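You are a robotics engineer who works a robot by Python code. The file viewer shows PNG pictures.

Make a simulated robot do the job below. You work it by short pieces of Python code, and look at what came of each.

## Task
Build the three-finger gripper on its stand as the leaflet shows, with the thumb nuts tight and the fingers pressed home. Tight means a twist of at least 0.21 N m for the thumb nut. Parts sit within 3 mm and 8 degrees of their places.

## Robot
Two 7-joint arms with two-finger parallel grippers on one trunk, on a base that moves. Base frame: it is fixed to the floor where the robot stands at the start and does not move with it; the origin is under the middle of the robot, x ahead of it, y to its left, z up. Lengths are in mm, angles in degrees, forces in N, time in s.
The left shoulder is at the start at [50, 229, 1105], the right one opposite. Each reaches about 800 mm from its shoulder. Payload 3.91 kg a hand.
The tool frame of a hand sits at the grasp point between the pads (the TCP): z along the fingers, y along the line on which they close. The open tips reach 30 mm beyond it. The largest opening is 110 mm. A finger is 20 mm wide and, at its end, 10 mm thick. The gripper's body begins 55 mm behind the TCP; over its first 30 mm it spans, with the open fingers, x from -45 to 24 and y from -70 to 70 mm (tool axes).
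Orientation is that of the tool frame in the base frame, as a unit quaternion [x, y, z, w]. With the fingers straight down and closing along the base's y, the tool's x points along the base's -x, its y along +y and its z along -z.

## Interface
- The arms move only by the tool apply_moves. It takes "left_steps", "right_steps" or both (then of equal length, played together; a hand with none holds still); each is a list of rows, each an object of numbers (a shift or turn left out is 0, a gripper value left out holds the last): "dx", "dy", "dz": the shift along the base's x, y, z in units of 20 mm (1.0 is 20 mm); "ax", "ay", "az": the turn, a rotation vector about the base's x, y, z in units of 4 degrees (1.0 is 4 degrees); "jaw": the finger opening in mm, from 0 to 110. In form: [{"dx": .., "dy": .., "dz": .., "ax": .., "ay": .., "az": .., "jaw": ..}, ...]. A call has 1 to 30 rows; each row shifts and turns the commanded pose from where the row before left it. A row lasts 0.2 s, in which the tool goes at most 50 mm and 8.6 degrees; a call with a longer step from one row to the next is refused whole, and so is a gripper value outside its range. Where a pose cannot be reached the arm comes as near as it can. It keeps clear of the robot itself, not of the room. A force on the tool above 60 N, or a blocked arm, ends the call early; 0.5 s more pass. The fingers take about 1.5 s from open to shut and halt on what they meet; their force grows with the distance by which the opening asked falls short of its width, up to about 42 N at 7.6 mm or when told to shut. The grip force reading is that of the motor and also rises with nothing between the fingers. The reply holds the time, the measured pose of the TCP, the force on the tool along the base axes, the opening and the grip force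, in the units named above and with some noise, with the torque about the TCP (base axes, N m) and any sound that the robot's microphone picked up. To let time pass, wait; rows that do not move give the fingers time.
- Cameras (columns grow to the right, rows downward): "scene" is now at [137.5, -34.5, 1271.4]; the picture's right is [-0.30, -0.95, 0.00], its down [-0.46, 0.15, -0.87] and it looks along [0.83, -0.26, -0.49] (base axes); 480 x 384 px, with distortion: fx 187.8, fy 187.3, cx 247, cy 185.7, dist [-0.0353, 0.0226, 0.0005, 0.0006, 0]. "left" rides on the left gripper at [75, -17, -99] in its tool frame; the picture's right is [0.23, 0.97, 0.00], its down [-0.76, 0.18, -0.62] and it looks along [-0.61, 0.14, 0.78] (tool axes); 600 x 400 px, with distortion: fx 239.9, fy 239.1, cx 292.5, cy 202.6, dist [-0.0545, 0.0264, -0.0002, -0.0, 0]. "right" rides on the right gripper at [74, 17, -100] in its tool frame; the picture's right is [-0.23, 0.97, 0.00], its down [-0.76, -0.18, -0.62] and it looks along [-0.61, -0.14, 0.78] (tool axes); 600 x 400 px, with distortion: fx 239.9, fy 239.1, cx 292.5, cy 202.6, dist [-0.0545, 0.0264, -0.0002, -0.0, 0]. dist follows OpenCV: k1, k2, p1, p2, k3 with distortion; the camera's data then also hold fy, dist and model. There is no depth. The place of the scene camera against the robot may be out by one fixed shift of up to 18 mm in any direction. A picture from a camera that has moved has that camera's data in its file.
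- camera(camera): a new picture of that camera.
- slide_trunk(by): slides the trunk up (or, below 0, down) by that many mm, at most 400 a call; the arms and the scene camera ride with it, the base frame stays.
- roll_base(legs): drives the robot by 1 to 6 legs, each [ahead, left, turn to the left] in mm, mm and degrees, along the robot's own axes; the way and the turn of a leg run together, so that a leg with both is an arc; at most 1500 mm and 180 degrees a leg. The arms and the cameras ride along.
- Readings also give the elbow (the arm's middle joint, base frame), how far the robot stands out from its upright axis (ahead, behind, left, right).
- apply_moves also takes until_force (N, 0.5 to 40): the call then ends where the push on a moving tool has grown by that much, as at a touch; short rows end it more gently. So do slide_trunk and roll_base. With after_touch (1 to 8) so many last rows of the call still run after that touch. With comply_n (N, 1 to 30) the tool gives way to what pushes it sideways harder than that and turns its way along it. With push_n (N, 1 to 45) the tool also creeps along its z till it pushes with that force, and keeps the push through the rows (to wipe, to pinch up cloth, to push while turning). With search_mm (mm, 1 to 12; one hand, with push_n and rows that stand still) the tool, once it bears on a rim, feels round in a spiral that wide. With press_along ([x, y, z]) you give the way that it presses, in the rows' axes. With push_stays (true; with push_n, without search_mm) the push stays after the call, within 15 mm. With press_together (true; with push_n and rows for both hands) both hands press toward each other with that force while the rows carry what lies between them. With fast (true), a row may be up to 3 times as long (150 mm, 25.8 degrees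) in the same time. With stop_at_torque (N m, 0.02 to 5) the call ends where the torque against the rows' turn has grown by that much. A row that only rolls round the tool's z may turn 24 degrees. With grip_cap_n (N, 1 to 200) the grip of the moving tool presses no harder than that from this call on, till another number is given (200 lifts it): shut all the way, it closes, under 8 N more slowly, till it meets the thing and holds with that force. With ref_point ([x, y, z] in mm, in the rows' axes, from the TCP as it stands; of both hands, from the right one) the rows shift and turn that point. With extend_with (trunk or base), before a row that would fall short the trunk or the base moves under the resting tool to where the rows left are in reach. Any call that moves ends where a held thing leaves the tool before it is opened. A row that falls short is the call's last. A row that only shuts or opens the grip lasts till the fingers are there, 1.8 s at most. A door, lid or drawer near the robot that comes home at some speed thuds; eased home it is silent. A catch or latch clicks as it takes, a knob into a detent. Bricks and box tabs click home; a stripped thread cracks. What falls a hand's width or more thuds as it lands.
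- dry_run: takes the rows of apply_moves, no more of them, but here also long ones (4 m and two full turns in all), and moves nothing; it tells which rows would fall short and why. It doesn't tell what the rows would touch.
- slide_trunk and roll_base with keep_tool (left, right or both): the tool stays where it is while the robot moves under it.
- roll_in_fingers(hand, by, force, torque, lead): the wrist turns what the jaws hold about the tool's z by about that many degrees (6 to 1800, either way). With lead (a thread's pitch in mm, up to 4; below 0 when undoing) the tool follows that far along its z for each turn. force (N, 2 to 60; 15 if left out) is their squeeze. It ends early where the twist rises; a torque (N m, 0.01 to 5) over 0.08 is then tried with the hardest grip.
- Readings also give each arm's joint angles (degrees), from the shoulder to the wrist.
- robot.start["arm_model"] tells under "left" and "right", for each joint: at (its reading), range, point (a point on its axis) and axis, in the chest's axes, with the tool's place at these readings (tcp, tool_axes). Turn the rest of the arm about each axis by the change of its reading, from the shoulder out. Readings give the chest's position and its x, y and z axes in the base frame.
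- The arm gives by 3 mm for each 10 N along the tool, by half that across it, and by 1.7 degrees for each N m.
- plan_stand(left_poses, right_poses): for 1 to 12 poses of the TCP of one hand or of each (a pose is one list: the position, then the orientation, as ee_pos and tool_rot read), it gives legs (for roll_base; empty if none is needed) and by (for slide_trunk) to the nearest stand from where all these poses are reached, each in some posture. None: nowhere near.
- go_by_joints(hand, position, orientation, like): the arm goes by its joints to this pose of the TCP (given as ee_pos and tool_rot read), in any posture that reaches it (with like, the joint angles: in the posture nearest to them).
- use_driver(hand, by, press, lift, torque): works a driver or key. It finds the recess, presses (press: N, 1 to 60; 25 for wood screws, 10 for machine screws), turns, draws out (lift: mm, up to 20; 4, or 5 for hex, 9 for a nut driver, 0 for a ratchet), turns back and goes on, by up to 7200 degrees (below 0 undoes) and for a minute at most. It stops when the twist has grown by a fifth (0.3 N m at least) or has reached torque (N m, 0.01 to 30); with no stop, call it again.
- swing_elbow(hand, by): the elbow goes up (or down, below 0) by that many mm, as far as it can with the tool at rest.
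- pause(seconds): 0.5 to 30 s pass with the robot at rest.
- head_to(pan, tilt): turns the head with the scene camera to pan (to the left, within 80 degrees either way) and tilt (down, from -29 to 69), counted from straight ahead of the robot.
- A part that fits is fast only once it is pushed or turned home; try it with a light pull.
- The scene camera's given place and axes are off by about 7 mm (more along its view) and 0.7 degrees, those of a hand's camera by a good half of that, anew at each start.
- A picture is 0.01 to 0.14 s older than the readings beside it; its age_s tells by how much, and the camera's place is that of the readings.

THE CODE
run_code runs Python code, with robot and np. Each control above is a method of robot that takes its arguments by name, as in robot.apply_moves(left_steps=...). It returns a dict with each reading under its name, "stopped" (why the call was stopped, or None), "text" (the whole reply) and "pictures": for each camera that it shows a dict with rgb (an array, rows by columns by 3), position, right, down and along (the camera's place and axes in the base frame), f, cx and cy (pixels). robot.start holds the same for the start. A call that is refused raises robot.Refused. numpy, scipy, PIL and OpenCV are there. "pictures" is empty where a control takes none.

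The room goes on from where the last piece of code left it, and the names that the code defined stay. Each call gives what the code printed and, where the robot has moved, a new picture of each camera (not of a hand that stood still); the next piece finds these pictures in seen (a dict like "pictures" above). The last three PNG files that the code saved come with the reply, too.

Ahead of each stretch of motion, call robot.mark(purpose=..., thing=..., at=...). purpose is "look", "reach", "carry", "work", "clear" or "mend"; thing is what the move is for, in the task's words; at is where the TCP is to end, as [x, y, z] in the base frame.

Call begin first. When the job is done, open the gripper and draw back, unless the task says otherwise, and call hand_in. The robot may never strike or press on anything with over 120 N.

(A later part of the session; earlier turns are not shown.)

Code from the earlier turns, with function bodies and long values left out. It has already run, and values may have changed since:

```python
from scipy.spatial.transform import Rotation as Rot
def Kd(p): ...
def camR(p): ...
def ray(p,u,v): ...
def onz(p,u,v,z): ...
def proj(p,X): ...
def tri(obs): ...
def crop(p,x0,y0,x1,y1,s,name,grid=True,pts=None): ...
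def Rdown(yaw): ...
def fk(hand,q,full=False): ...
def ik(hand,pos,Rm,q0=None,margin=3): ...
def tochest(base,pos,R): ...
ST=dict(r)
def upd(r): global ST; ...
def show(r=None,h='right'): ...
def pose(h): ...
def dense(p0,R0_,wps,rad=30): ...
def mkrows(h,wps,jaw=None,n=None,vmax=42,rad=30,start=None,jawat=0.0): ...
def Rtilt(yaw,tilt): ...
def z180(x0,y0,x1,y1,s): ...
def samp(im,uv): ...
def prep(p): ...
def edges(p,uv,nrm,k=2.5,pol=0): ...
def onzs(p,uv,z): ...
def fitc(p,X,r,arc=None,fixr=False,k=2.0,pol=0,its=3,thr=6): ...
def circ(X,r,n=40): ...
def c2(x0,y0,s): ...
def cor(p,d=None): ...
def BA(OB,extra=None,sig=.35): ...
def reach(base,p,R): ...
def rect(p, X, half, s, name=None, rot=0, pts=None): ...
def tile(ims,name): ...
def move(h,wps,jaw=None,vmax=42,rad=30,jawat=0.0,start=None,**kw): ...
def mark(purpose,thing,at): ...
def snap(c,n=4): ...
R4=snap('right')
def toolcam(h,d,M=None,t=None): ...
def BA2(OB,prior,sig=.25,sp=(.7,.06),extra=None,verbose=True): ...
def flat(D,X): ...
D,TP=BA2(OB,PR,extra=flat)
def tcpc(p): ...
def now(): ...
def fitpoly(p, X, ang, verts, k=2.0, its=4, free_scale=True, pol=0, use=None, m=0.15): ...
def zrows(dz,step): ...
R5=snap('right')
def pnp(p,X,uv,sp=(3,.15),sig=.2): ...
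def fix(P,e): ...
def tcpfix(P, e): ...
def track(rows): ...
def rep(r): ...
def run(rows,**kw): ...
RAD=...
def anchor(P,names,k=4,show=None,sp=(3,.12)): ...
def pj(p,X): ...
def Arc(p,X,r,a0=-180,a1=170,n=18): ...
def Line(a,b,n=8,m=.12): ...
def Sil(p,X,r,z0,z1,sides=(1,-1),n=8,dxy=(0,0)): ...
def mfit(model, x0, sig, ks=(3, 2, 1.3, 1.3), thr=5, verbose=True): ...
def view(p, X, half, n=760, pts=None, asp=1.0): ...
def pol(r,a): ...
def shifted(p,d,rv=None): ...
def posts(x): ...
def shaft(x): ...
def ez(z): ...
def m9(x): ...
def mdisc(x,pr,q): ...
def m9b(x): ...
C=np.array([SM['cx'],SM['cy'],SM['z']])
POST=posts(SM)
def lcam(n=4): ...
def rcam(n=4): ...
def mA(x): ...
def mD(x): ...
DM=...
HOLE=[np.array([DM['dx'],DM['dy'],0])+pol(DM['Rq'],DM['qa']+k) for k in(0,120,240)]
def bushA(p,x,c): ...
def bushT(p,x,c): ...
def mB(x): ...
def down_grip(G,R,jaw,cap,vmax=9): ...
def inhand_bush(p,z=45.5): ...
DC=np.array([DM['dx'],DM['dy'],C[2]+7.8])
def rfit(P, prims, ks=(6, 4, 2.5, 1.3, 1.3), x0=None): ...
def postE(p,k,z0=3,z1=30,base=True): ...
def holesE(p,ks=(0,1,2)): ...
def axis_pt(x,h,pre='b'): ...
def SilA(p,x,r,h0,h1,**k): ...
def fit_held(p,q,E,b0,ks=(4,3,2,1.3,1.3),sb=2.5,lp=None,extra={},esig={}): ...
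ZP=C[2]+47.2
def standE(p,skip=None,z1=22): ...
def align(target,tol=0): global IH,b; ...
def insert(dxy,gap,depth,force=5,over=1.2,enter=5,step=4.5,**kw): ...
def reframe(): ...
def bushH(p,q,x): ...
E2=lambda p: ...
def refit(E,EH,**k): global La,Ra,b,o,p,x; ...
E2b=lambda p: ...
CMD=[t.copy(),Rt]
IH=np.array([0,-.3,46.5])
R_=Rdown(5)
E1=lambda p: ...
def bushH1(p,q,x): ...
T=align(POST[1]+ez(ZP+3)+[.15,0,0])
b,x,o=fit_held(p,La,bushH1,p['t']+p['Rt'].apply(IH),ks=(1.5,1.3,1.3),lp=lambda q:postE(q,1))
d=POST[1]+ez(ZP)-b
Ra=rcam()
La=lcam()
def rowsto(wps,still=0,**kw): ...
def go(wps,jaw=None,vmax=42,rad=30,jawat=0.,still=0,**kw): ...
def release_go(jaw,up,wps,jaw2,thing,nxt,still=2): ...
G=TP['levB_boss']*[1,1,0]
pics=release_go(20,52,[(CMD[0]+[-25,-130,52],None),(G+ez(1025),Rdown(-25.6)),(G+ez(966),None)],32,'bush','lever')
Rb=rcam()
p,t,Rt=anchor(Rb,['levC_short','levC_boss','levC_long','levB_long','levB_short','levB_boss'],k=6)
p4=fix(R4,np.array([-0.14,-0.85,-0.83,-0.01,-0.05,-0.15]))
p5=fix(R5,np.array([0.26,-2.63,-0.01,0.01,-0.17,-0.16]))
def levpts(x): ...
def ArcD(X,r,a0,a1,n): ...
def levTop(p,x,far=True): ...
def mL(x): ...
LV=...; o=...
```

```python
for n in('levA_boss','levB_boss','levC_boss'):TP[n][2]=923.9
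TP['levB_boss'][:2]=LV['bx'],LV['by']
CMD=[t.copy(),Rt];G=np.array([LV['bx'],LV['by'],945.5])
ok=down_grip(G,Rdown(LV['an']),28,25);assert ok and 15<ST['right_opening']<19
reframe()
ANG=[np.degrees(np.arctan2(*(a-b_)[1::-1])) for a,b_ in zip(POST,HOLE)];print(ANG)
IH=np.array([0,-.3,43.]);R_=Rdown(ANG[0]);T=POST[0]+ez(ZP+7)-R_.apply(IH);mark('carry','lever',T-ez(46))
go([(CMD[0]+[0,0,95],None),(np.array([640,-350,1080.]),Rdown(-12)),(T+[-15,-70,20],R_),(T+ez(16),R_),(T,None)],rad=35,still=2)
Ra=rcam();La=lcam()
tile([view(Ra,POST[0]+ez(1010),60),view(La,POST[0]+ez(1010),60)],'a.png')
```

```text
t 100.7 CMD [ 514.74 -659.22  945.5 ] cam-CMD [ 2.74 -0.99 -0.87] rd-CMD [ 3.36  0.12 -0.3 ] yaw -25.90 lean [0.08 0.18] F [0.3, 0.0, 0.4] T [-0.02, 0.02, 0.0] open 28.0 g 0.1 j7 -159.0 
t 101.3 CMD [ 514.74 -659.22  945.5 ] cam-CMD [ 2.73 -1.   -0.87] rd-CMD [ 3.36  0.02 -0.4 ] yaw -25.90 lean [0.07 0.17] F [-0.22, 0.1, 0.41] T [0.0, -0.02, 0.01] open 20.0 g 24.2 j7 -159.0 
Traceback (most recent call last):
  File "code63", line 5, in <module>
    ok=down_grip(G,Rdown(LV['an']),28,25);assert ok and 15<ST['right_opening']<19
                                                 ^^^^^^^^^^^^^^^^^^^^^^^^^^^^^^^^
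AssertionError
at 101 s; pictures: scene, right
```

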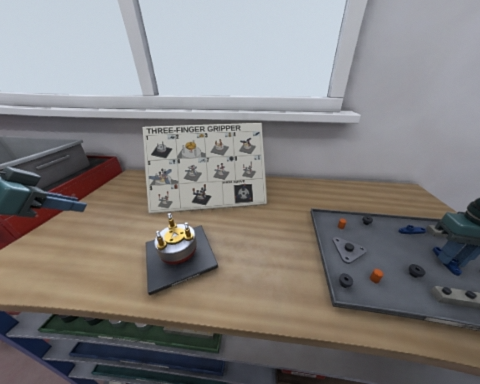

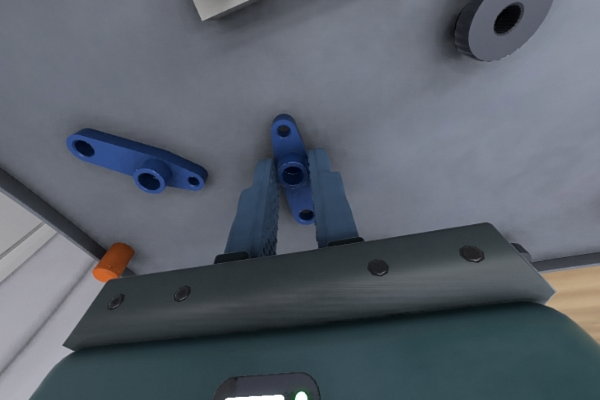

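```python
Rg=rcam();p,t,Rt=anchor(Rg,['levC_short','levC_boss','levC_long'],k=6)
def mL(x): return [(p,levTop(p,x)+[ArcD(levpts(x)[1],x['e1'],x['an']+140,x['an']+220,7)])]
x,o=mfit(mL,LV,dict(bx=2,by=2,bz=2,an=2),ks=(4,3,2,1.3,1.3));print(Rt.inv().apply(np.array([x['bx'],x['by'],x['bz']])-t))
crop(Rg,240,100,360,235,9,'a.png',pts=pj(p,o[0][1]))
```

```text
anchor ['levC_short', 'levC_boss', 'levC_long'] res [-0.13 -0.36  0.28  0.23 -0.06  0.01] tcp-CMD [ 1.58 -0.91 -0.89] drot [0.1  0.01 0.04]
fit n 52/54 med 0.12 p80 0.26 bx=514.70(0.11) by=-659.78(0.10) bz=903.09(0.24) an=-25.63(0.14)
[ 1.57 -0.45 41.52]
at 101 s; pictures: a.png
```

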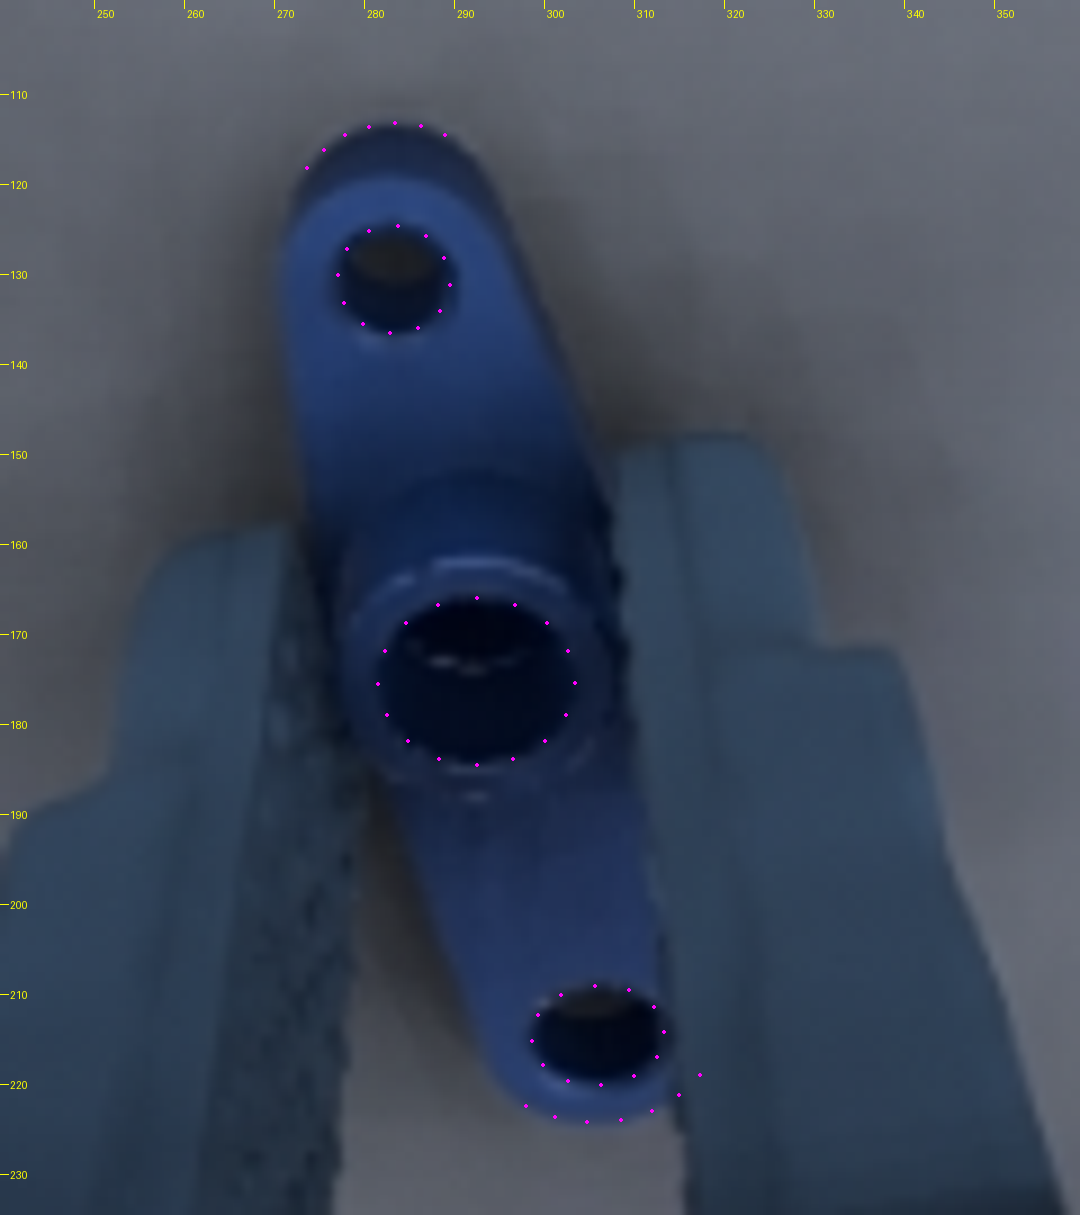

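```python
CMD=[t.copy(),Rt];G=np.array([x['bx'],x['by'],937.8]);mark('mend','lever (deeper grip)',G)
run([dict(jaw=27)]+rowsto([(G,None)],vmax=2.5),until_force=4)
run([dict(jaw=0)],grip_cap_n=25)
Rg=rcam();p,t,Rt=anchor(Rg,['levC_short','levC_boss','levC_long'],k=6)
x,o=mfit(mL,LV,dict(bx=2,by=2,bz=2,an=2),ks=(4,3,2,1.3,1.3));IH=Rt.inv().apply(np.array([x['bx'],x['by'],x['bz']])-t)
def yaw(Rt): v=Rt.apply([-1,0,0]);return np.degrees(np.arctan2(v[1],v[0]))
dan=x['an']-yaw(Rt);print(IH,dan)
crop(Rg,240,100,360,245,6,'a.png',pts=pj(p,o[0][1]))
```

```text
t 103.1 CMD [ 514.7  -659.78  937.8 ] cam-CMD [ 0.11 -0.75  1.7 ] rd-CMD [0.1  0.88 1.7 ] yaw -25.97 lean [0.07 0.09] F [0.1, -1.1, -0.1] T [-0.02, 0.03, 0.02] open 26.7 g 0.0 j7 -159.1 
t 104.1 CMD [ 514.7  -659.78  937.8 ] cam-CMD [ 0.14 -0.74  1.61] rd-CMD [0.1  0.88 1.7 ] yaw -25.97 lean [0.09 0.09] F [0.36, -0.19, -0.09] T [0.03, 0.01, -0.01] open 20.1 g 25.1 j7 -159.1 
anchor ['levC_short', 'levC_boss', 'levC_long'] res [-0.12 -0.48  0.27  0.19 -0.08  0.03] tcp-CMD [-1.53 -0.48  0.05] drot [-0.03  0.01 -0.03]
fit n 50/54 med 0.17 p80 0.32 bx=514.25(0.11) by=-661.25(0.10) bz=903.17(0.23) an=-24.34(0.16)
[-1.43 -0.45 34.68] 1.5543659351105958
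at 104 s; pictures: scene, right, a.png
```

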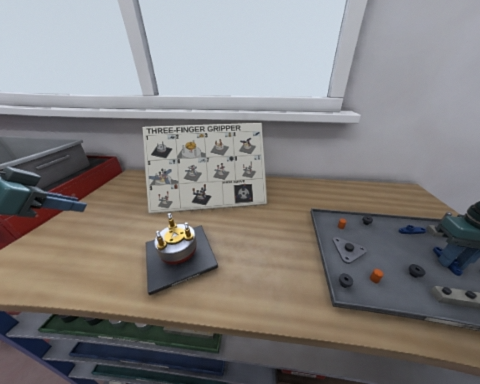

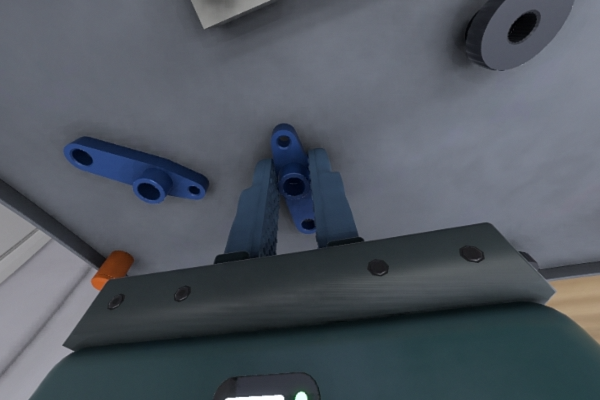

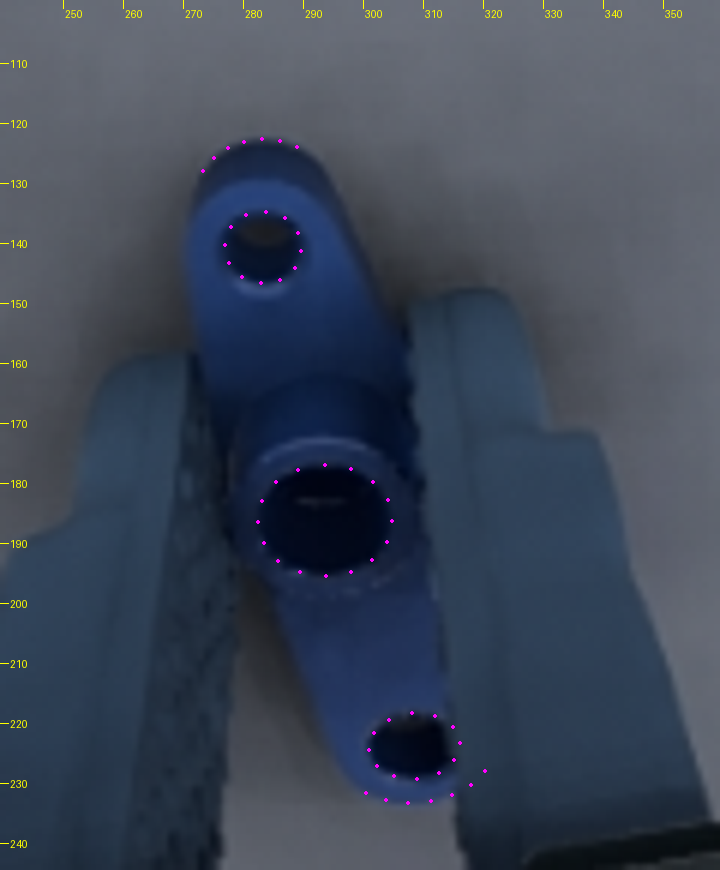

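```python
reframe()
ANG=[np.degrees(np.arctan2(*(a-b_)[1::-1])) for a,b_ in zip(POST,HOLE)];print(ANG)
R_=Rdown(ANG[0]-dan);T=POST[0]+ez(ZP+7)-R_.apply(IH);mark('carry','lever',T-ez(46))
go([(CMD[0]+[0,0,95],None),(np.array([640,-350,1075.]),Rdown(-12)),(T+[-15,-70,20],R_),(T+ez(16),R_),(T,None)],rad=35,still=2)
Ra=rcam();La=lcam()
tile([view(Ra,POST[0]+ez(1010),60),view(La,POST[0]+ez(1010),60)],'a.png')
```

```text
[np.float64(-4.845595220236286), np.float64(114.53174324685747), np.float64(-127.3563545036829)]
t 109.0 CMD [ 734.02    7.52 1057.06] cam-CMD [-0.3   0.79 -0.34] rd-CMD [ 0.08  1.18 -1.26] yaw -6.90 lean [-0.11  0.1 ] F [0.44, -0.17, -0.46] T [0.02, 0.02, 0.02] open 20.1 g 24.8 j7 -113.6
at 109 s; pictures: scene, right, a.png
```

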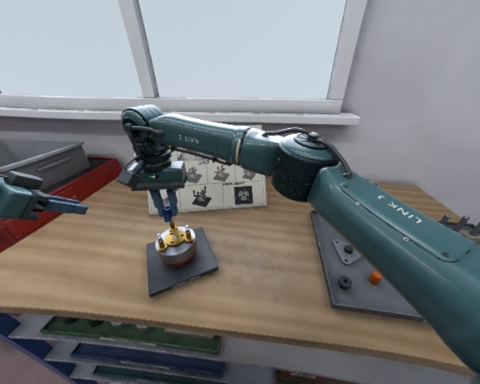

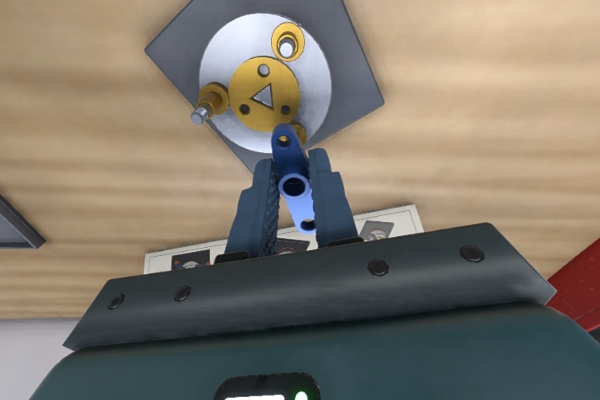

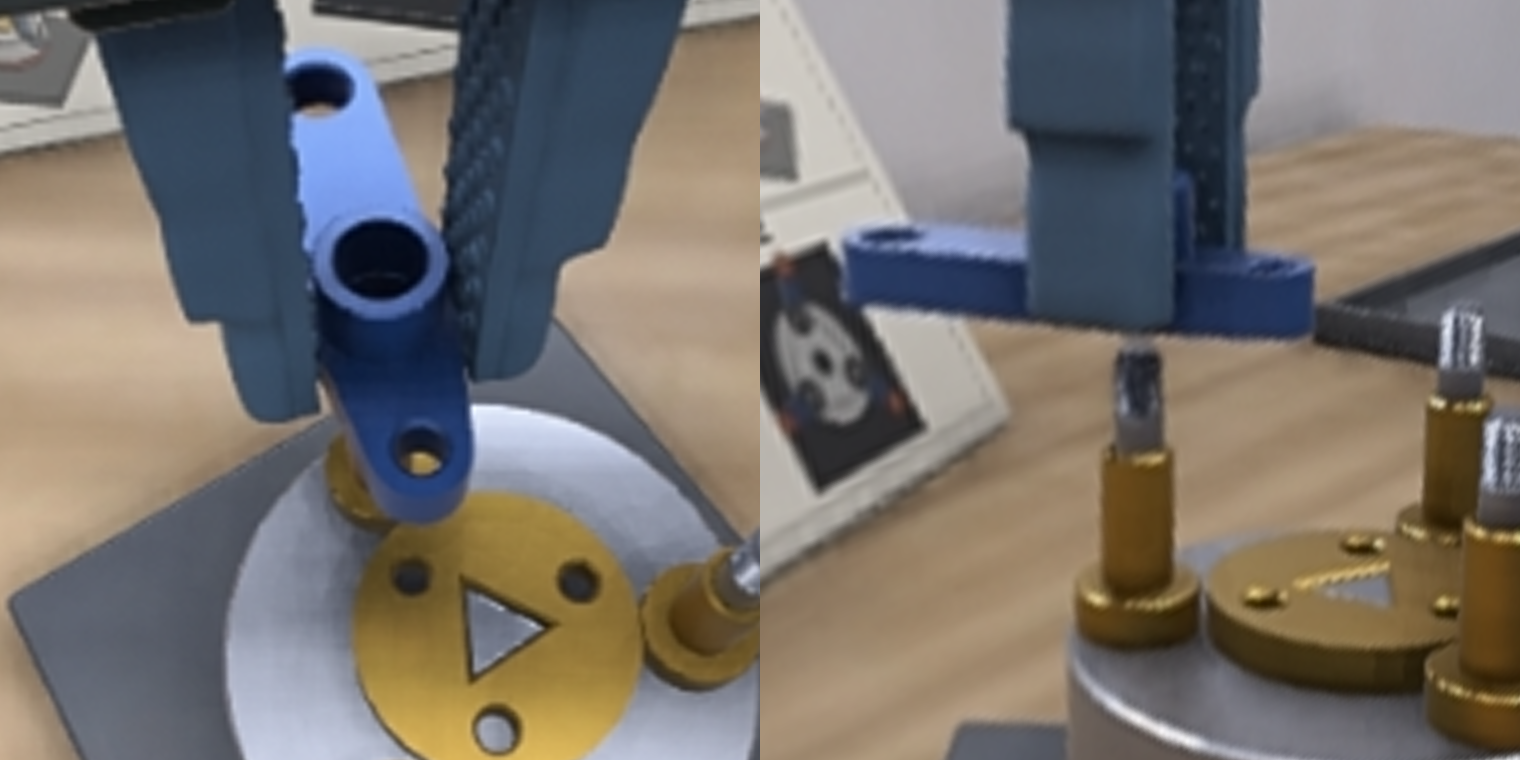

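```python
def levSide(q,x):
    c,s,l=levpts(x);u=pol(1,x['an']);n=pol(1,x['an']+90);E=[]
    sgn=np.sign((q['position']-c)@n)
    for X,r,dr in((s,x['e1'],-u),(l,x['e2'],u)):
        A,T=Sil(q,X,r,X[2]+2,X[2]+7,n=4);k=((A-X)@dr>0);E.append((A[k],T[k]))
    E.append(Line(c+sgn*10*n-14*u,s+sgn*x['e1']*n,5));E.append(Line(c+sgn*9.8*n+18*u,l+sgn*x['e2']*n,6))
    E[-2]=Line(s+sgn*x['e1']*n,c+sgn*10.2*n,5,.05);E[-2]=(E[-2][0][:3],E[-2][1][:3]);E[-1]=Line(l+sgn*x['e2']*n,c+sgn*10.2*n,8,.05);E[-1]=(E[-1][0][:5],E[-1][1][:5])
    return E
def levR(p,x):
    c,s,l=levpts(x);h1=ez(x['h1'])
    return [Arc(p,c+ez(x['h2']),x['rb'],n=16,a1=157),Arc(p,s+h1,x['r1'],n=12,a1=150),Arc(p,l+h1,x['r2'],-40,200,9),ArcD(s,x['e1'],x['an']+140,x['an']+220,7)]
def fit_lever(p,q,b0,an0,free={},ks=(4,3,2,1.3,1.3)):
    def m(x): return [(p,levR(p,x))]+([(q,levSide(q,x))] if q is not None else [])
    x,o=mfit(m,dict(LV,bx=b0[0],by=b0[1],bz=b0[2],an=an0,pt=0),dict(bx=2,by=2,bz=2,an=2,pt=.7,**free),ks=ks)
    b=np.array([x['bx'],x['by'],x['bz']]);print('in tool',p['Rt'].inv().apply(b-p['t']),'dan',x['an']-yaw(p['Rt']),'tcp-CMD',p['t']-CMD[0]);return b,x,o
def flangeE(p,k,a0=-70,a1=70): return [Arc(p,POST[k]+ez(C[2]),10.25,a0,a1,8)]
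def topE(p,k): return [Arc(p,POST[k]+ez(ZP),3.05,n=10,a1=144)]
E0=lambda p:holesE(p)+[Arc(p,C,47,-120,-60,8),Arc(p,C,47,70,150,10),Arc(p,DC,24.9,-150,150,24)]
p=rfit(Ra,E0)
b,x,o=fit_lever(p,La,p['t']+p['Rt'].apply(IH),yaw(p['Rt'])+dan,free=dict(e1=.5,e2=.7,h1=1,h2=1))
print(b-POST[0]-ez(ZP),x['an']-ANG[0])
tile([view(p,POST[0]+ez(1010),60,pts=np.r_[p['pts'],o[0][1]]),view(La,POST[0]+ez(1020)+[10,0,0],50,pts=o[1][1])],'a.png')
```

```text
fit n 74/78 med 0.24 p80 0.56 rx=0.95(0.32) ry=0.04(0.33) rz=-1.71(0.29) ra=-0.01(0.10) rb=-0.00(0.10) rc=-0.00(0.11)
fit n 59/60 med 0.16 p80 0.43 bx=736.17(0.24) by=6.97(0.11) bz=1020.33(0.13) an=-6.40(0.21) pt=-0.14(0.24) e1=6.67(0.24) e2=9.66(0.30) h1=9.46(0.46) h2=21.75(0.39)
in tool [-1.31 -0.46 35.03] dan 0.3550530653778816 tcp-CMD [ 0.95  0.02 -1.7 ]
[0.78 0.06 4.95] -1.5500060754838616
at 109 s; pictures: a.png
```

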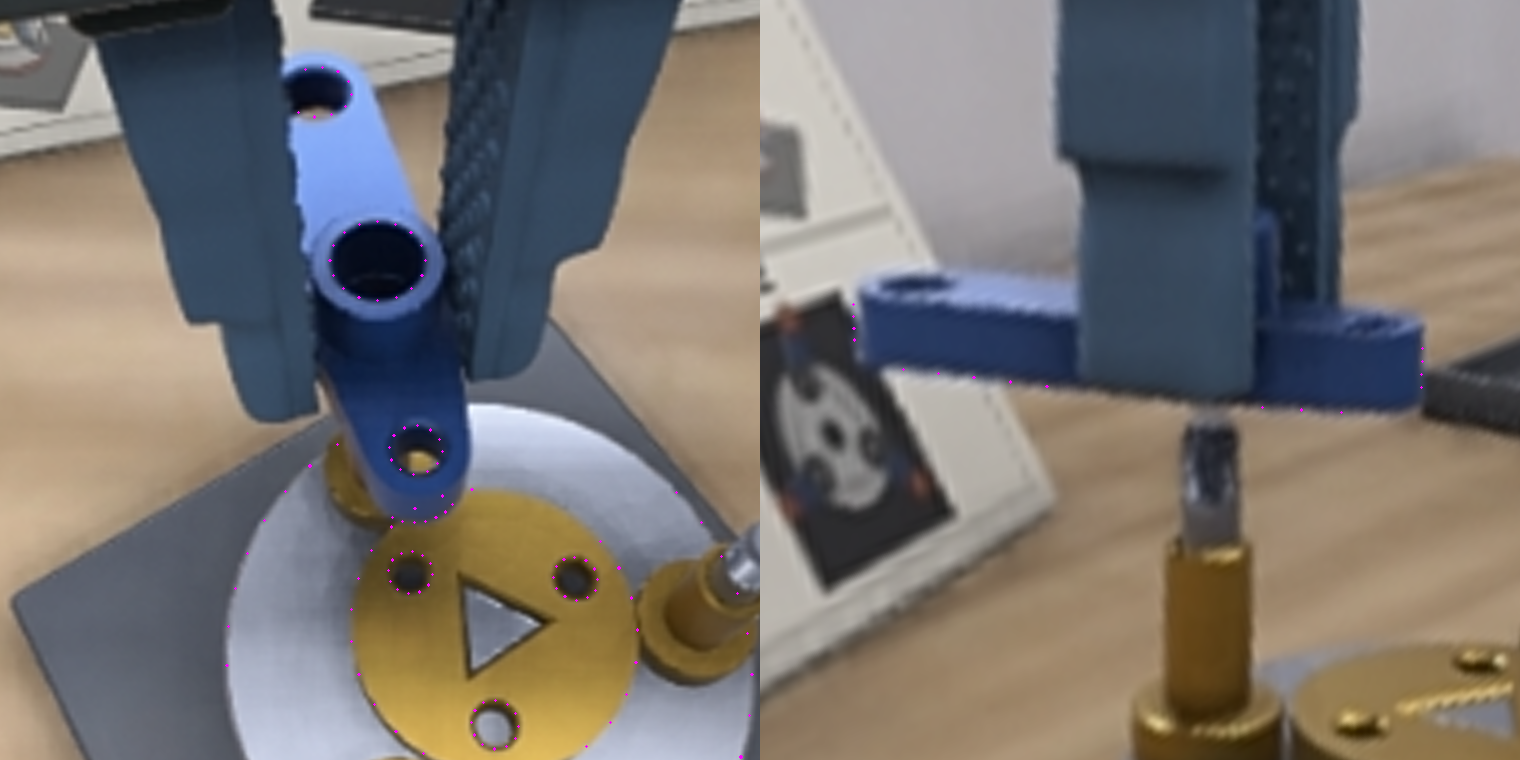

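```python
LV.update(e1=7,e2=9,h1=9.5,h2=21.8)
def lever_to(k,h,db=(0,0)):
    global IH,dan
    CMD[0]=p['t'].copy();CMD[1]=p['Rt'];IH=p['Rt'].inv().apply(b-p['t']);dan=x['an']-yaw(p['Rt'])
    R_=Rdown(ANG[k]-dan);return POST[k]+ez(C[2]+h)+[*db,0]-R_.apply(IH),R_
T,R_=lever_to(0,33.5,(-.1,0))
go([(T+ez(15),R_),(T,None)],vmax=5,until_force=4)
Ra=rcam();La=lcam();p=rfit(Ra,lambda p:holesE(p,(1,2))+[Arc(p,C,47,-120,-60,8),Arc(p,C,47,70,150,10),Arc(p,DC,24.9,-130,130,24)])
b,x,o=fit_lever(p,La,p['t']+p['Rt'].apply(IH),yaw(p['Rt'])+dan,ks=(2,1.5,1.3,1.3))
print(b-POST[0]-ez(C[2]+30.7),x['an']-ANG[0])
tile([view(p,POST[0]+ez(1000),60,pts=np.r_[p['pts'],o[0][1]]),view(La,POST[0]+ez(1000)+[10,0,0],50,pts=o[1][1])],'a.png')
```

```text
t 110.4 CMD [ 734.04    7.48 1036.7 ] cam-CMD [-1.55  1.67  2.5 ] rd-CMD [-0.94  1.62  2.4 ] yaw -5.25 lean [-0.02  0.15] F [-0.3, -0.7, -1.6] T [0.04, -0.03, 0.0] open 20.1 g 24.8 j7 -114.1 
fit n 63/66 med 0.30 p80 0.52 rx=-0.81(0.29) ry=0.47(0.30) rz=0.82(0.28) ra=-0.01(0.10) rb=0.01(0.10) rc=0.01(0.12)
fit n 57/60 med 0.14 p80 0.68 bx=734.00(0.11) by=7.56(0.07) bz=1003.19(0.17) an=-4.94(0.16) pt=-0.48(0.24)
in tool [-0.85 -0.36 34.33] dan 0.2949516640918066 tcp-CMD [-0.83  0.46  0.82]
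[-1.4   0.65  4.31] -0.09148588457366724
at 110 s; pictures: scene, right, a.png
```

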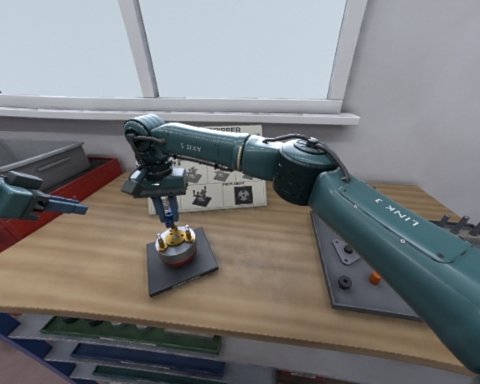

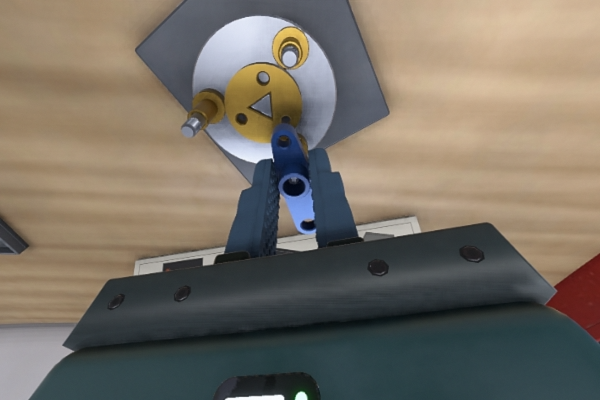

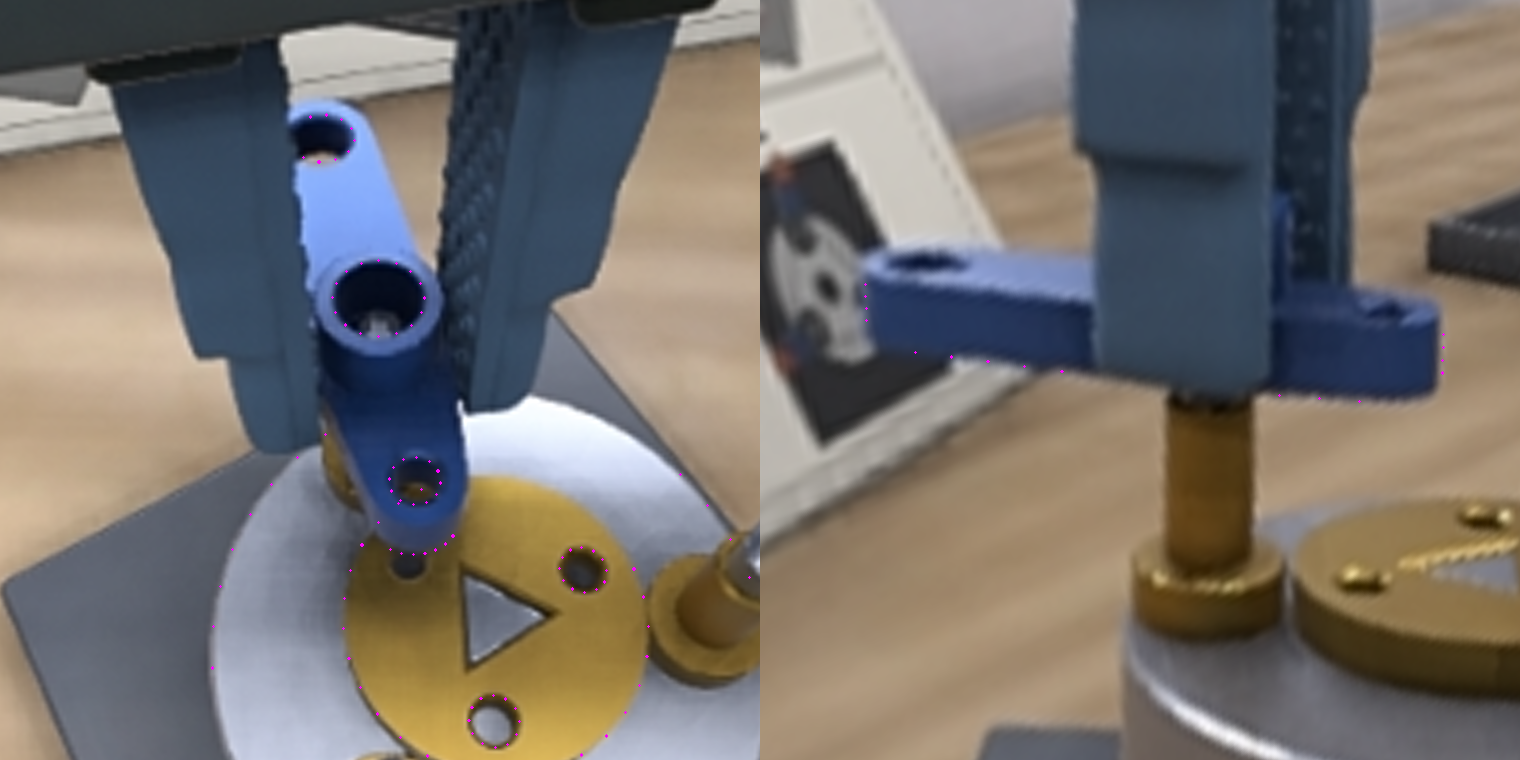

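```python
def fit_stand(P,prims,hk=(0,1,2),darc=[(-130,130)],ks=(4,2.5,1.3,1.3)):
    def m(x):
        p=shifted(P,[x['rx'],x['ry'],x['rz']],[x['ra'],x['rb'],x['rc']]);c=np.array([x['dx'],x['dy'],DC[2]])
        return [(p,prims(p)+[Arc(p,c,24.9,a0,a1,int((a1-a0)/10)) for a0,a1 in darc]+[Arc(p,c+pol(17,x['qa']+120*k),x['rq'],n=12,a1=150) for k in hk])]
    t,Rt=P['data'];d=.45*(t-P['cmd'])+.35*(P['tcp']['right'][0]-[.5,.3,1.3]-P['cmd'])
    x,o=mfit(m,dict(rx=d[0],ry=d[1],rz=d[2],ra=0,rb=0,rc=0,dx=DC[0],dy=DC[1],qa=DM['qa'],rq=3.8),dict(rx=2,ry=2,rz=2,ra=.1,rb=.1,rc=.12,dx=.5,dy=.5,qa=2,rq=.3),ks=ks)
    p=o[0][0];dR=Rot.from_rotvec(np.radians([x['ra'],x['rb'],x['rc']]));p['Rt']=dR*P['Rt'];p['t']=p['position']+dR.apply(P['cmd']-P['position']);p['pts']=o[0][1];p['x']=x;return p
def setdisc(x):
    global HOLE,ANG
    DC[:2]=x['dx'],x['dy'];DM['qa']=x['qa'];HOLE=[DC*[1,1,0]+pol(17,x['qa']+120*k) for k in range(3)];ANG=[np.degrees(np.arctan2(*(a-b_)[1::-1])) for a,b_ in zip(POST,HOLE)]
    print('disc',DC-C,x['qa'],'ANG',np.array(ANG),[round(np.linalg.norm(a-b_),2) for a,b_ in zip(POST,HOLE)])
p=fit_stand(Ra,lambda p:[Arc(p,C,47,-125,-60,10),Arc(p,C,47,-20,45,10),Arc(p,C,47,85,150,10)]+topE(p,1)+topE(p,2),hk=(1,2));setdisc(p['x'])
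b,x,o=fit_lever(p,La,p['t']+p['Rt'].apply(IH),yaw(p['Rt'])+dan,ks=(2,1.5,1.3,1.3))
print(b-POST[0]-ez(C[2]+30.7),x['an']-ANG[0])
view(p,C+ez(15),65,1000,pts=np.r_[p['pts'],o[0][1]]).save('a.png')
```

```text
fit n 94/100 med 0.12 p80 0.29 rx=-0.98(0.18) ry=0.69(0.20) rz=1.16(0.17) ra=-0.03(0.08) rb=-0.02(0.07) rc=-0.05(0.09) dx=700.67(0.07) dy=-1.68(0.08) qa=38.40(0.25) rq=4.08(0.05)
disc [ 0.31 -0.33  7.8 ] 38.4019446272588 ANG [  -5.26  114.33 -127.22] [np.float64(21.5), np.float64(22.27), np.float64(21.76)]
fit n 58/60 med 0.18 p80 0.64 bx=734.06(0.11) by=7.59(0.07) bz=1003.25(0.17) an=-4.97(0.18) pt=-0.32(0.25)
in tool [-1.03 -0.42 34.65] dan 0.3232047737095165 tcp-CMD [-0.97  0.57  1.19]
[-1.34  0.68  4.37] 0.2891125656759881
at 110 s; pictures: a.png
```

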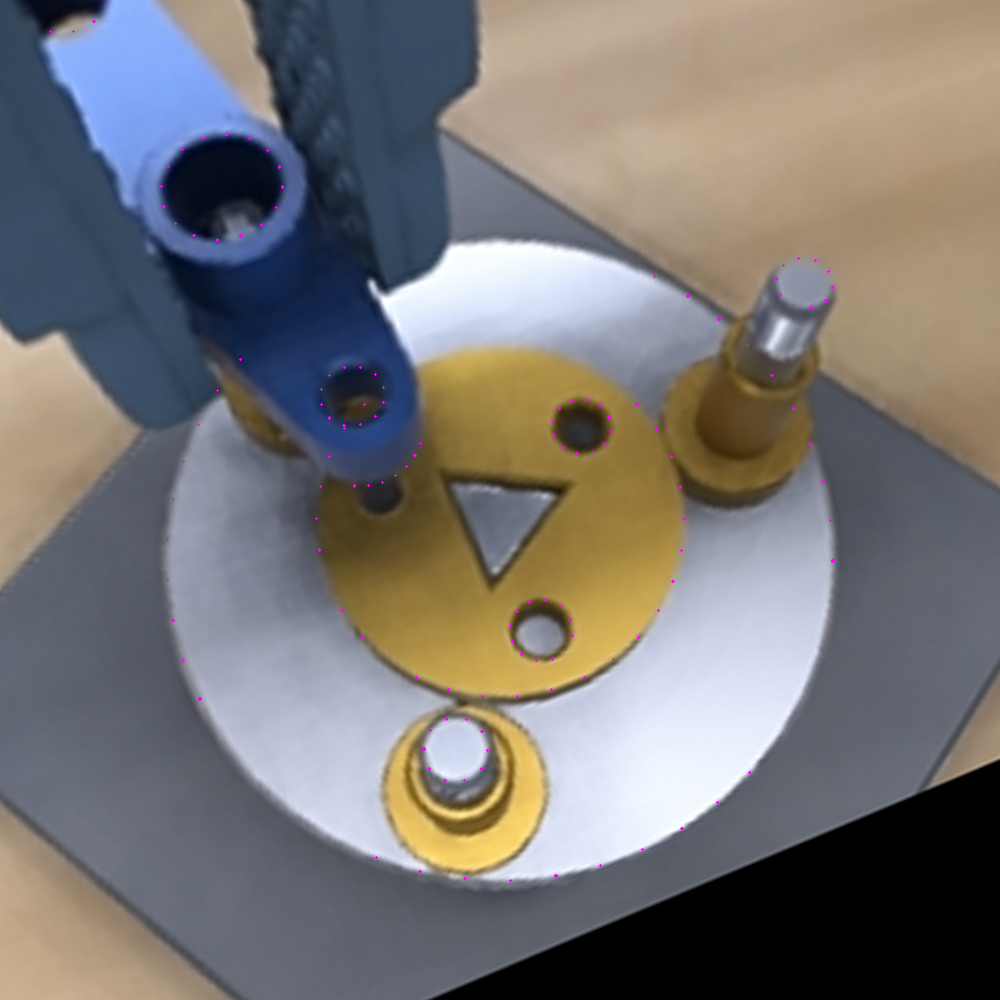

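```python
lever_to(0,8);d=POST[0]+ez(C[2]+30.7)-b
r=insert(d[:2],-d[2],22.7,force=6,enter=5);Ra=rcam();La=lcam()
tile([view(Ra,POST[0]+ez(985),50),view(La,POST[0]+ez(990),50)],'a.png')
```

```text
t 113.4 CMD [ 734.41    7.37 1009.63] cam-CMD [-0.86  0.46  3.3 ] rd-CMD [0.19 0.33 3.67] yaw -5.41 lean [0.1  0.25] F [-0.3, 0.2, 4.8] T [-0.02, -0.08, 0.01] open 20.1 g 24.8 j7 -113.8 
went down (reading) 25.8 of 27.1
at 113 s; pictures: scene, right, a.png
```

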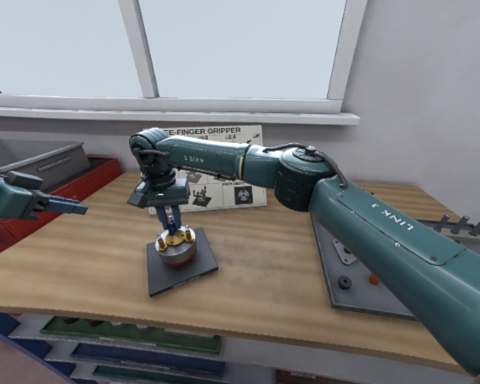

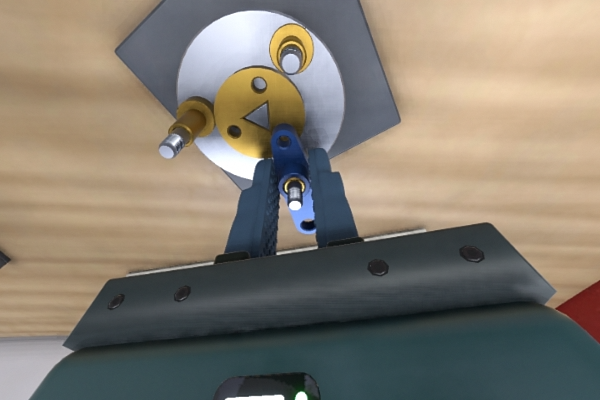

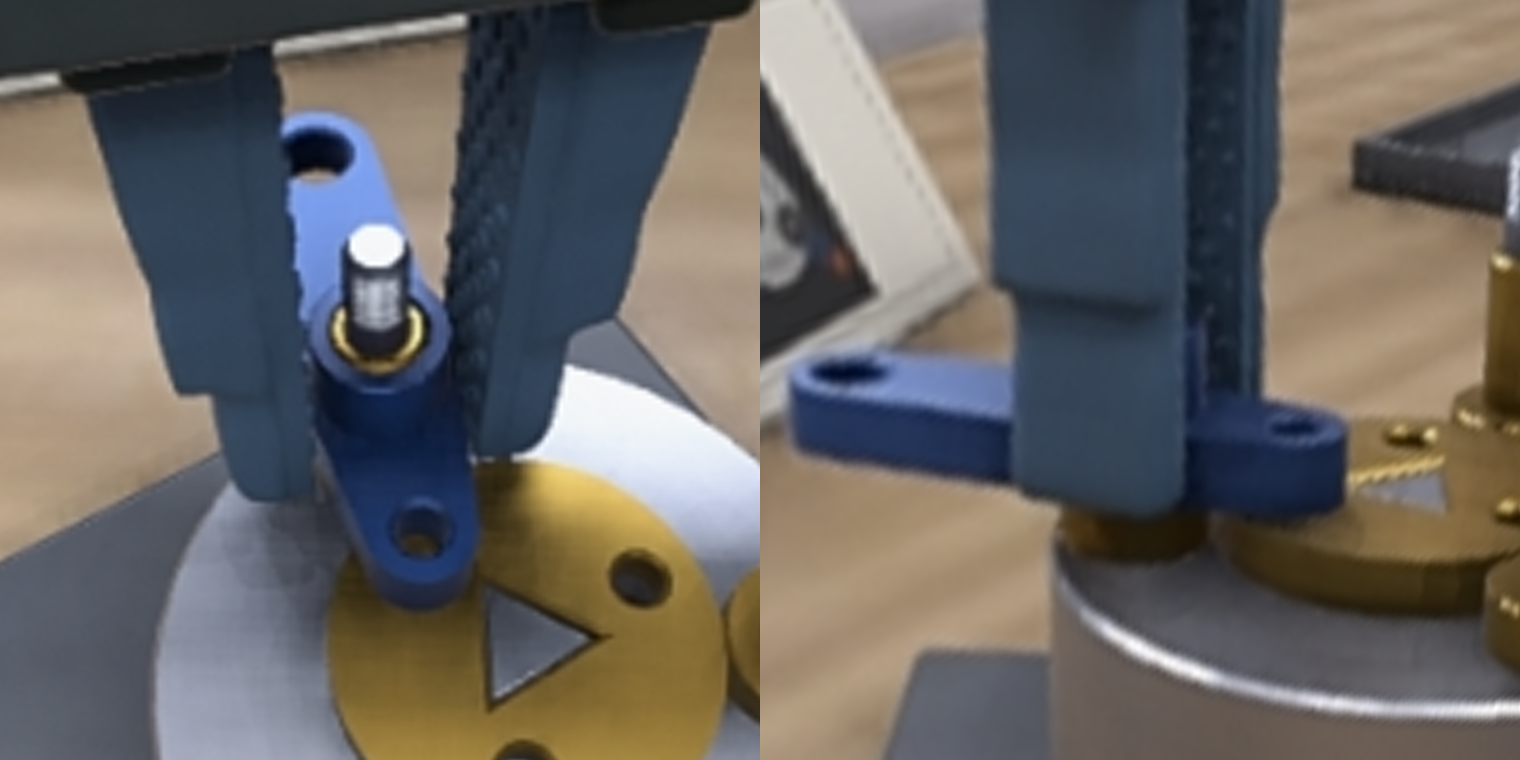

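```python
CMD[0][2]+=1
G=TP['levA_boss']*[1,1,0]
pics=release_go(29,58,[(CMD[0]+[-25,-130,58],Rdown(-20)),(G+[0,20,1035],Rdown(-100.5)),(G+ez(1000),None),(G+ez(966),None)],32,'lever','lever')
Rb=rcam()
def fit_laid(k,P,L):
    p=fit_stand(P,lambda p:[Arc(p,C,47,-125,-60,10),Arc(p,C,47,-20,45,10),Arc(p,C,47,85,150,10)]+topE(p,1)+topE(p,2)+topE(p,0),hk=[j for j in range(3) if j not in LAID]);return p
LAID=[0];p=fit_laid(0,*pics)
def mLd(x): return [(p,levTop(p,x)[1:3]+[Arc(p,levpts(x)[0]+ez(x['h2']),8.9,-100,100,10)]),(pics[1],levSide(pics[1],x))]
x,o=mfit(mLd,dict(LV,bx=POST[0][0],by=POST[0][1],bz=C[2]+8.7,an=ANG[0],pt=0),dict(bx=.5,by=.5,bz=1,an=2,pt=1),ks=(2,1.5,1.3));print(x['an']-ANG[0],x['bz']-C[2])
tile([view(p,C+ez(15)+[15,0,0],70,600,pts=o[0][1]),view(pics[1],C+ez(15)+[15,0,0],70,600,pts=o[1][1]),view(Rb,G+ez(915),50,600)],'a.png')
```

```text
t 115.4 CMD [ 734.41    7.37 1068.63] cam-CMD [0.03 1.71 0.73] rd-CMD [-1.01  1.23  1.27] yaw -5.27 lean [-0.05  0.17] F [-0.1, 0.3, 0.3] T [-0.02, 0.03, 0.02] open 29.0 g 0.0 j7 -115.4 
t 119.9 CMD [ 629.77 -673.39  966.  ] cam-CMD [-0.91 -1.96 -1.4 ] rd-CMD [-0.17 -0.11  0.1 ] yaw -100.09 lean [-0.19 -0.33] F [0.33, 0.2, -0.26] T [0.02, 0.0, -0.02] open 31.8 g 0.0 j7 -88.4 
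fit n 103/110 med 0.20 p80 0.50 rx=0.27(0.24) ry=0.06(0.27) rz=-0.69(0.19) ra=-0.05(0.09) rb=-0.01(0.08) rc=-0.04(0.08) dx=700.08(0.11) dy=-1.55(0.11) qa=40.13(0.40) rq=3.76(0.08)
fit n 47/50 med 0.25 p80 0.66 bx=735.70(0.11) by=6.64(0.13) bz=976.36(0.21) an=-5.17(0.23) pt=-0.34(0.37)
0.0916075743946072 8.176318254676971
at 120 s; pictures: scene, right, a.png
```

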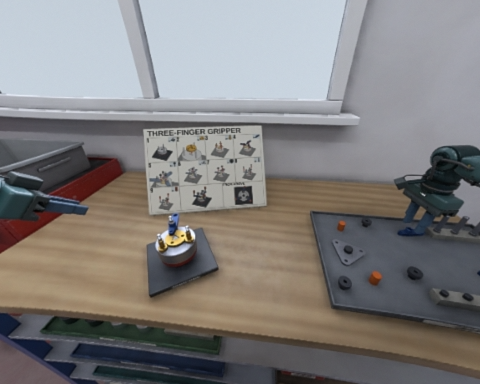

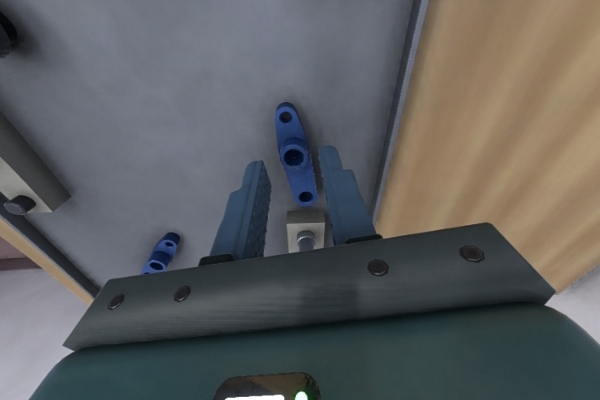

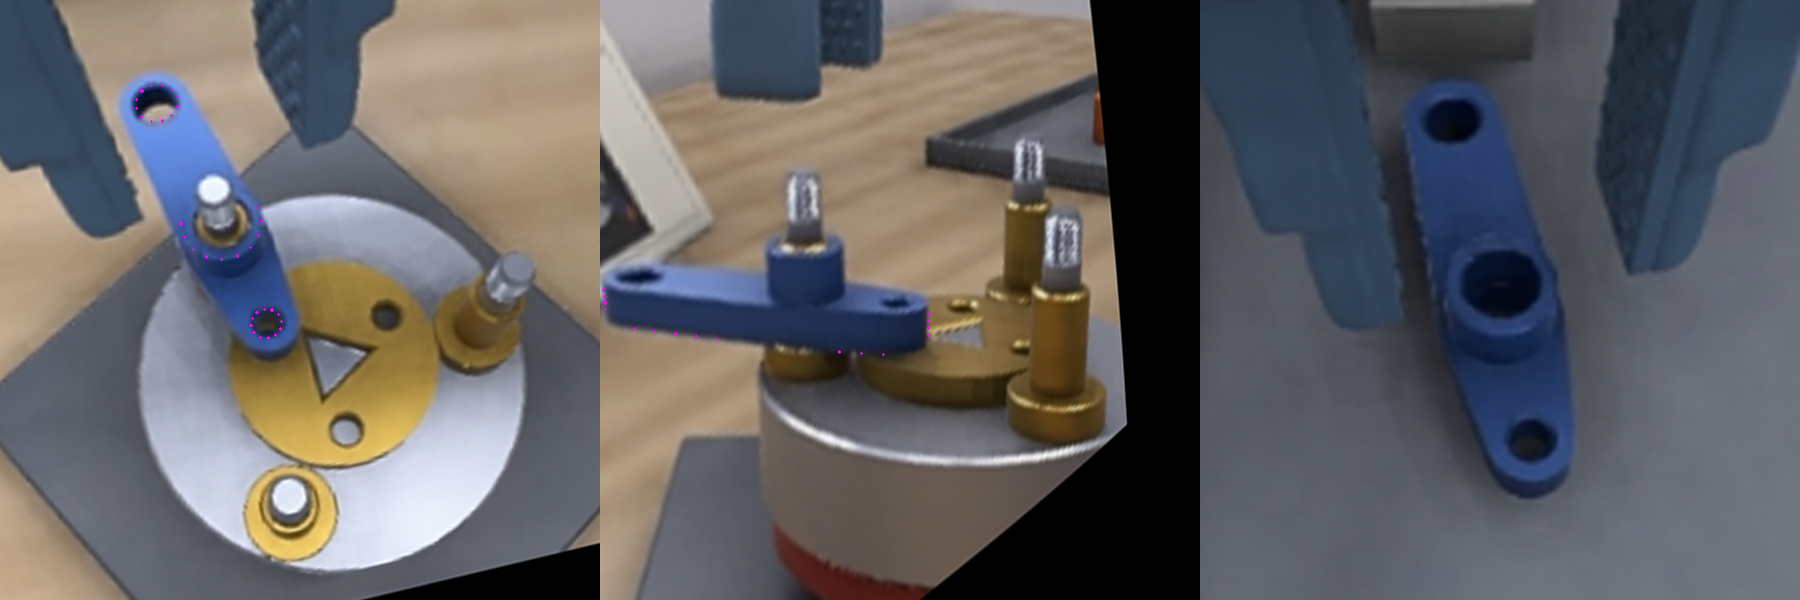

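```python
LV0=dict(LV,h1=8.15,h2=20.93,e1=7.09,e2=9.42)
def find_lever(P,G,an):
    def m(x): return [(P,levTop(P,x)+[ArcD(levpts(x)[1],x['e1'],x['an']+140,x['an']+220,7)])]
    x,o=mfit(m,dict(LV0,bx=G[0],by=G[1],bz=903,an=an),dict(bx=3,by=3,bz=1.5,an=2),ks=(6,4,3,2,1.3,1.3));return x,o
x,o=find_lever(Rb,G,-100.5);im0=view(Rb,G+ez(915),45,600,pts=o[0][1])
assert np.hypot(x['bx']-G[0],x['by']-G[1])<5 and abs(x['bz']-903)<3
CMD[1]=Rb['Rt'];G=np.array([x['bx'],x['by'],x['bz']+35.2])
ok=down_grip(G,Rdown(x['an']),28,25);assert ok and 19<ST['right_opening']<21.5
Rg=rcam()
def inhand_lever(P,z=35):
    def m(x): return [(P,levR(P,x))]
    c=P['cmd']+P['Rt'].apply([0,-.4,z]);x,o=mfit(m,dict(LV,bx=c[0],by=c[1],bz=c[2],an=yaw(P['Rt'])),dict(bx=2,by=2,bz=1.5,an=2),ks=(5,4,3,2,1.3,1.3))
    IH=P['Rt'].inv().apply(np.array([x['bx'],x['by'],x['bz']])-P['cmd']);dan=x['an']-yaw(P['Rt']);print(IH,dan);return IH,dan,o
IH,dan,o=inhand_lever(Rg);im1=view(Rg,G-ez(25),45,600,pts=o[0][1])
assert np.linalg.norm(IH-[0,-.4,35])<4.5 and abs(dan)<4
reframe();R_=Rdown(ANG[2]-dan);T=POST[2]+ez(ZP+7)-R_.apply(IH);mark('carry','lever',T-ez(46))
go([(CMD[0]+[0,0,100],None),(np.array([660,-350,1075.]),Rdown(-118)),(T+[-5,-70,20],R_),(T+ez(16),R_),(T,None)],rad=35,still=2)
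Ra=rcam();La=lcam()
tile([im1,view(Ra,C+ez(30),70,600),view(La,POST[2]+ez(1010),60,600)],'a.png')
```

```text
fit n 54/54 med 0.15 p80 0.30 bx=630.35(0.09) by=-671.46(0.14) bz=903.99(0.31) an=-100.31(0.17)
t 121.7 CMD [ 630.35 -671.46  939.19] cam-CMD [-0.82 -0.75 -2.11] rd-CMD [ 0.25  0.76 -0.89] yaw -100.23 lean [-0.17  0.34] F [0.3, 0.3, -0.1] T [-0.01, 0.0, 0.01] open 28.0 g 0.0 j7 -88.1 
t 122.6 CMD [ 630.35 -671.46  939.19] cam-CMD [-0.83 -0.63 -2.09] rd-CMD [ 0.25  0.86 -0.89] yaw -100.32 lean [-0.17  0.32] F [0.1, -0.29, 0.03] T [0.02, -0.02, 0.01] open 19.8 g 24.1 j7 -88.0 
fit n 44/44 med 0.20 p80 0.35 bx=629.30(0.10) by=-672.91(0.16) bz=902.83(0.31) an=-99.97(0.20)
[-1.74 -0.67 36.35] 0.34967779997342063
t 127.1 CMD [ 691.58  -34.85 1058.73] cam-CMD [-0.98 -1.74  2.15] rd-CMD [-0.28 -0.95  3.47] yaw -127.71 lean [0.06 0.31] F [-0.07, 0.2, -0.19] T [0.0, 0.03, 0.01] open 19.8 g 24.3 j7 18.4
at 127 s; pictures: scene, right, a.png
```

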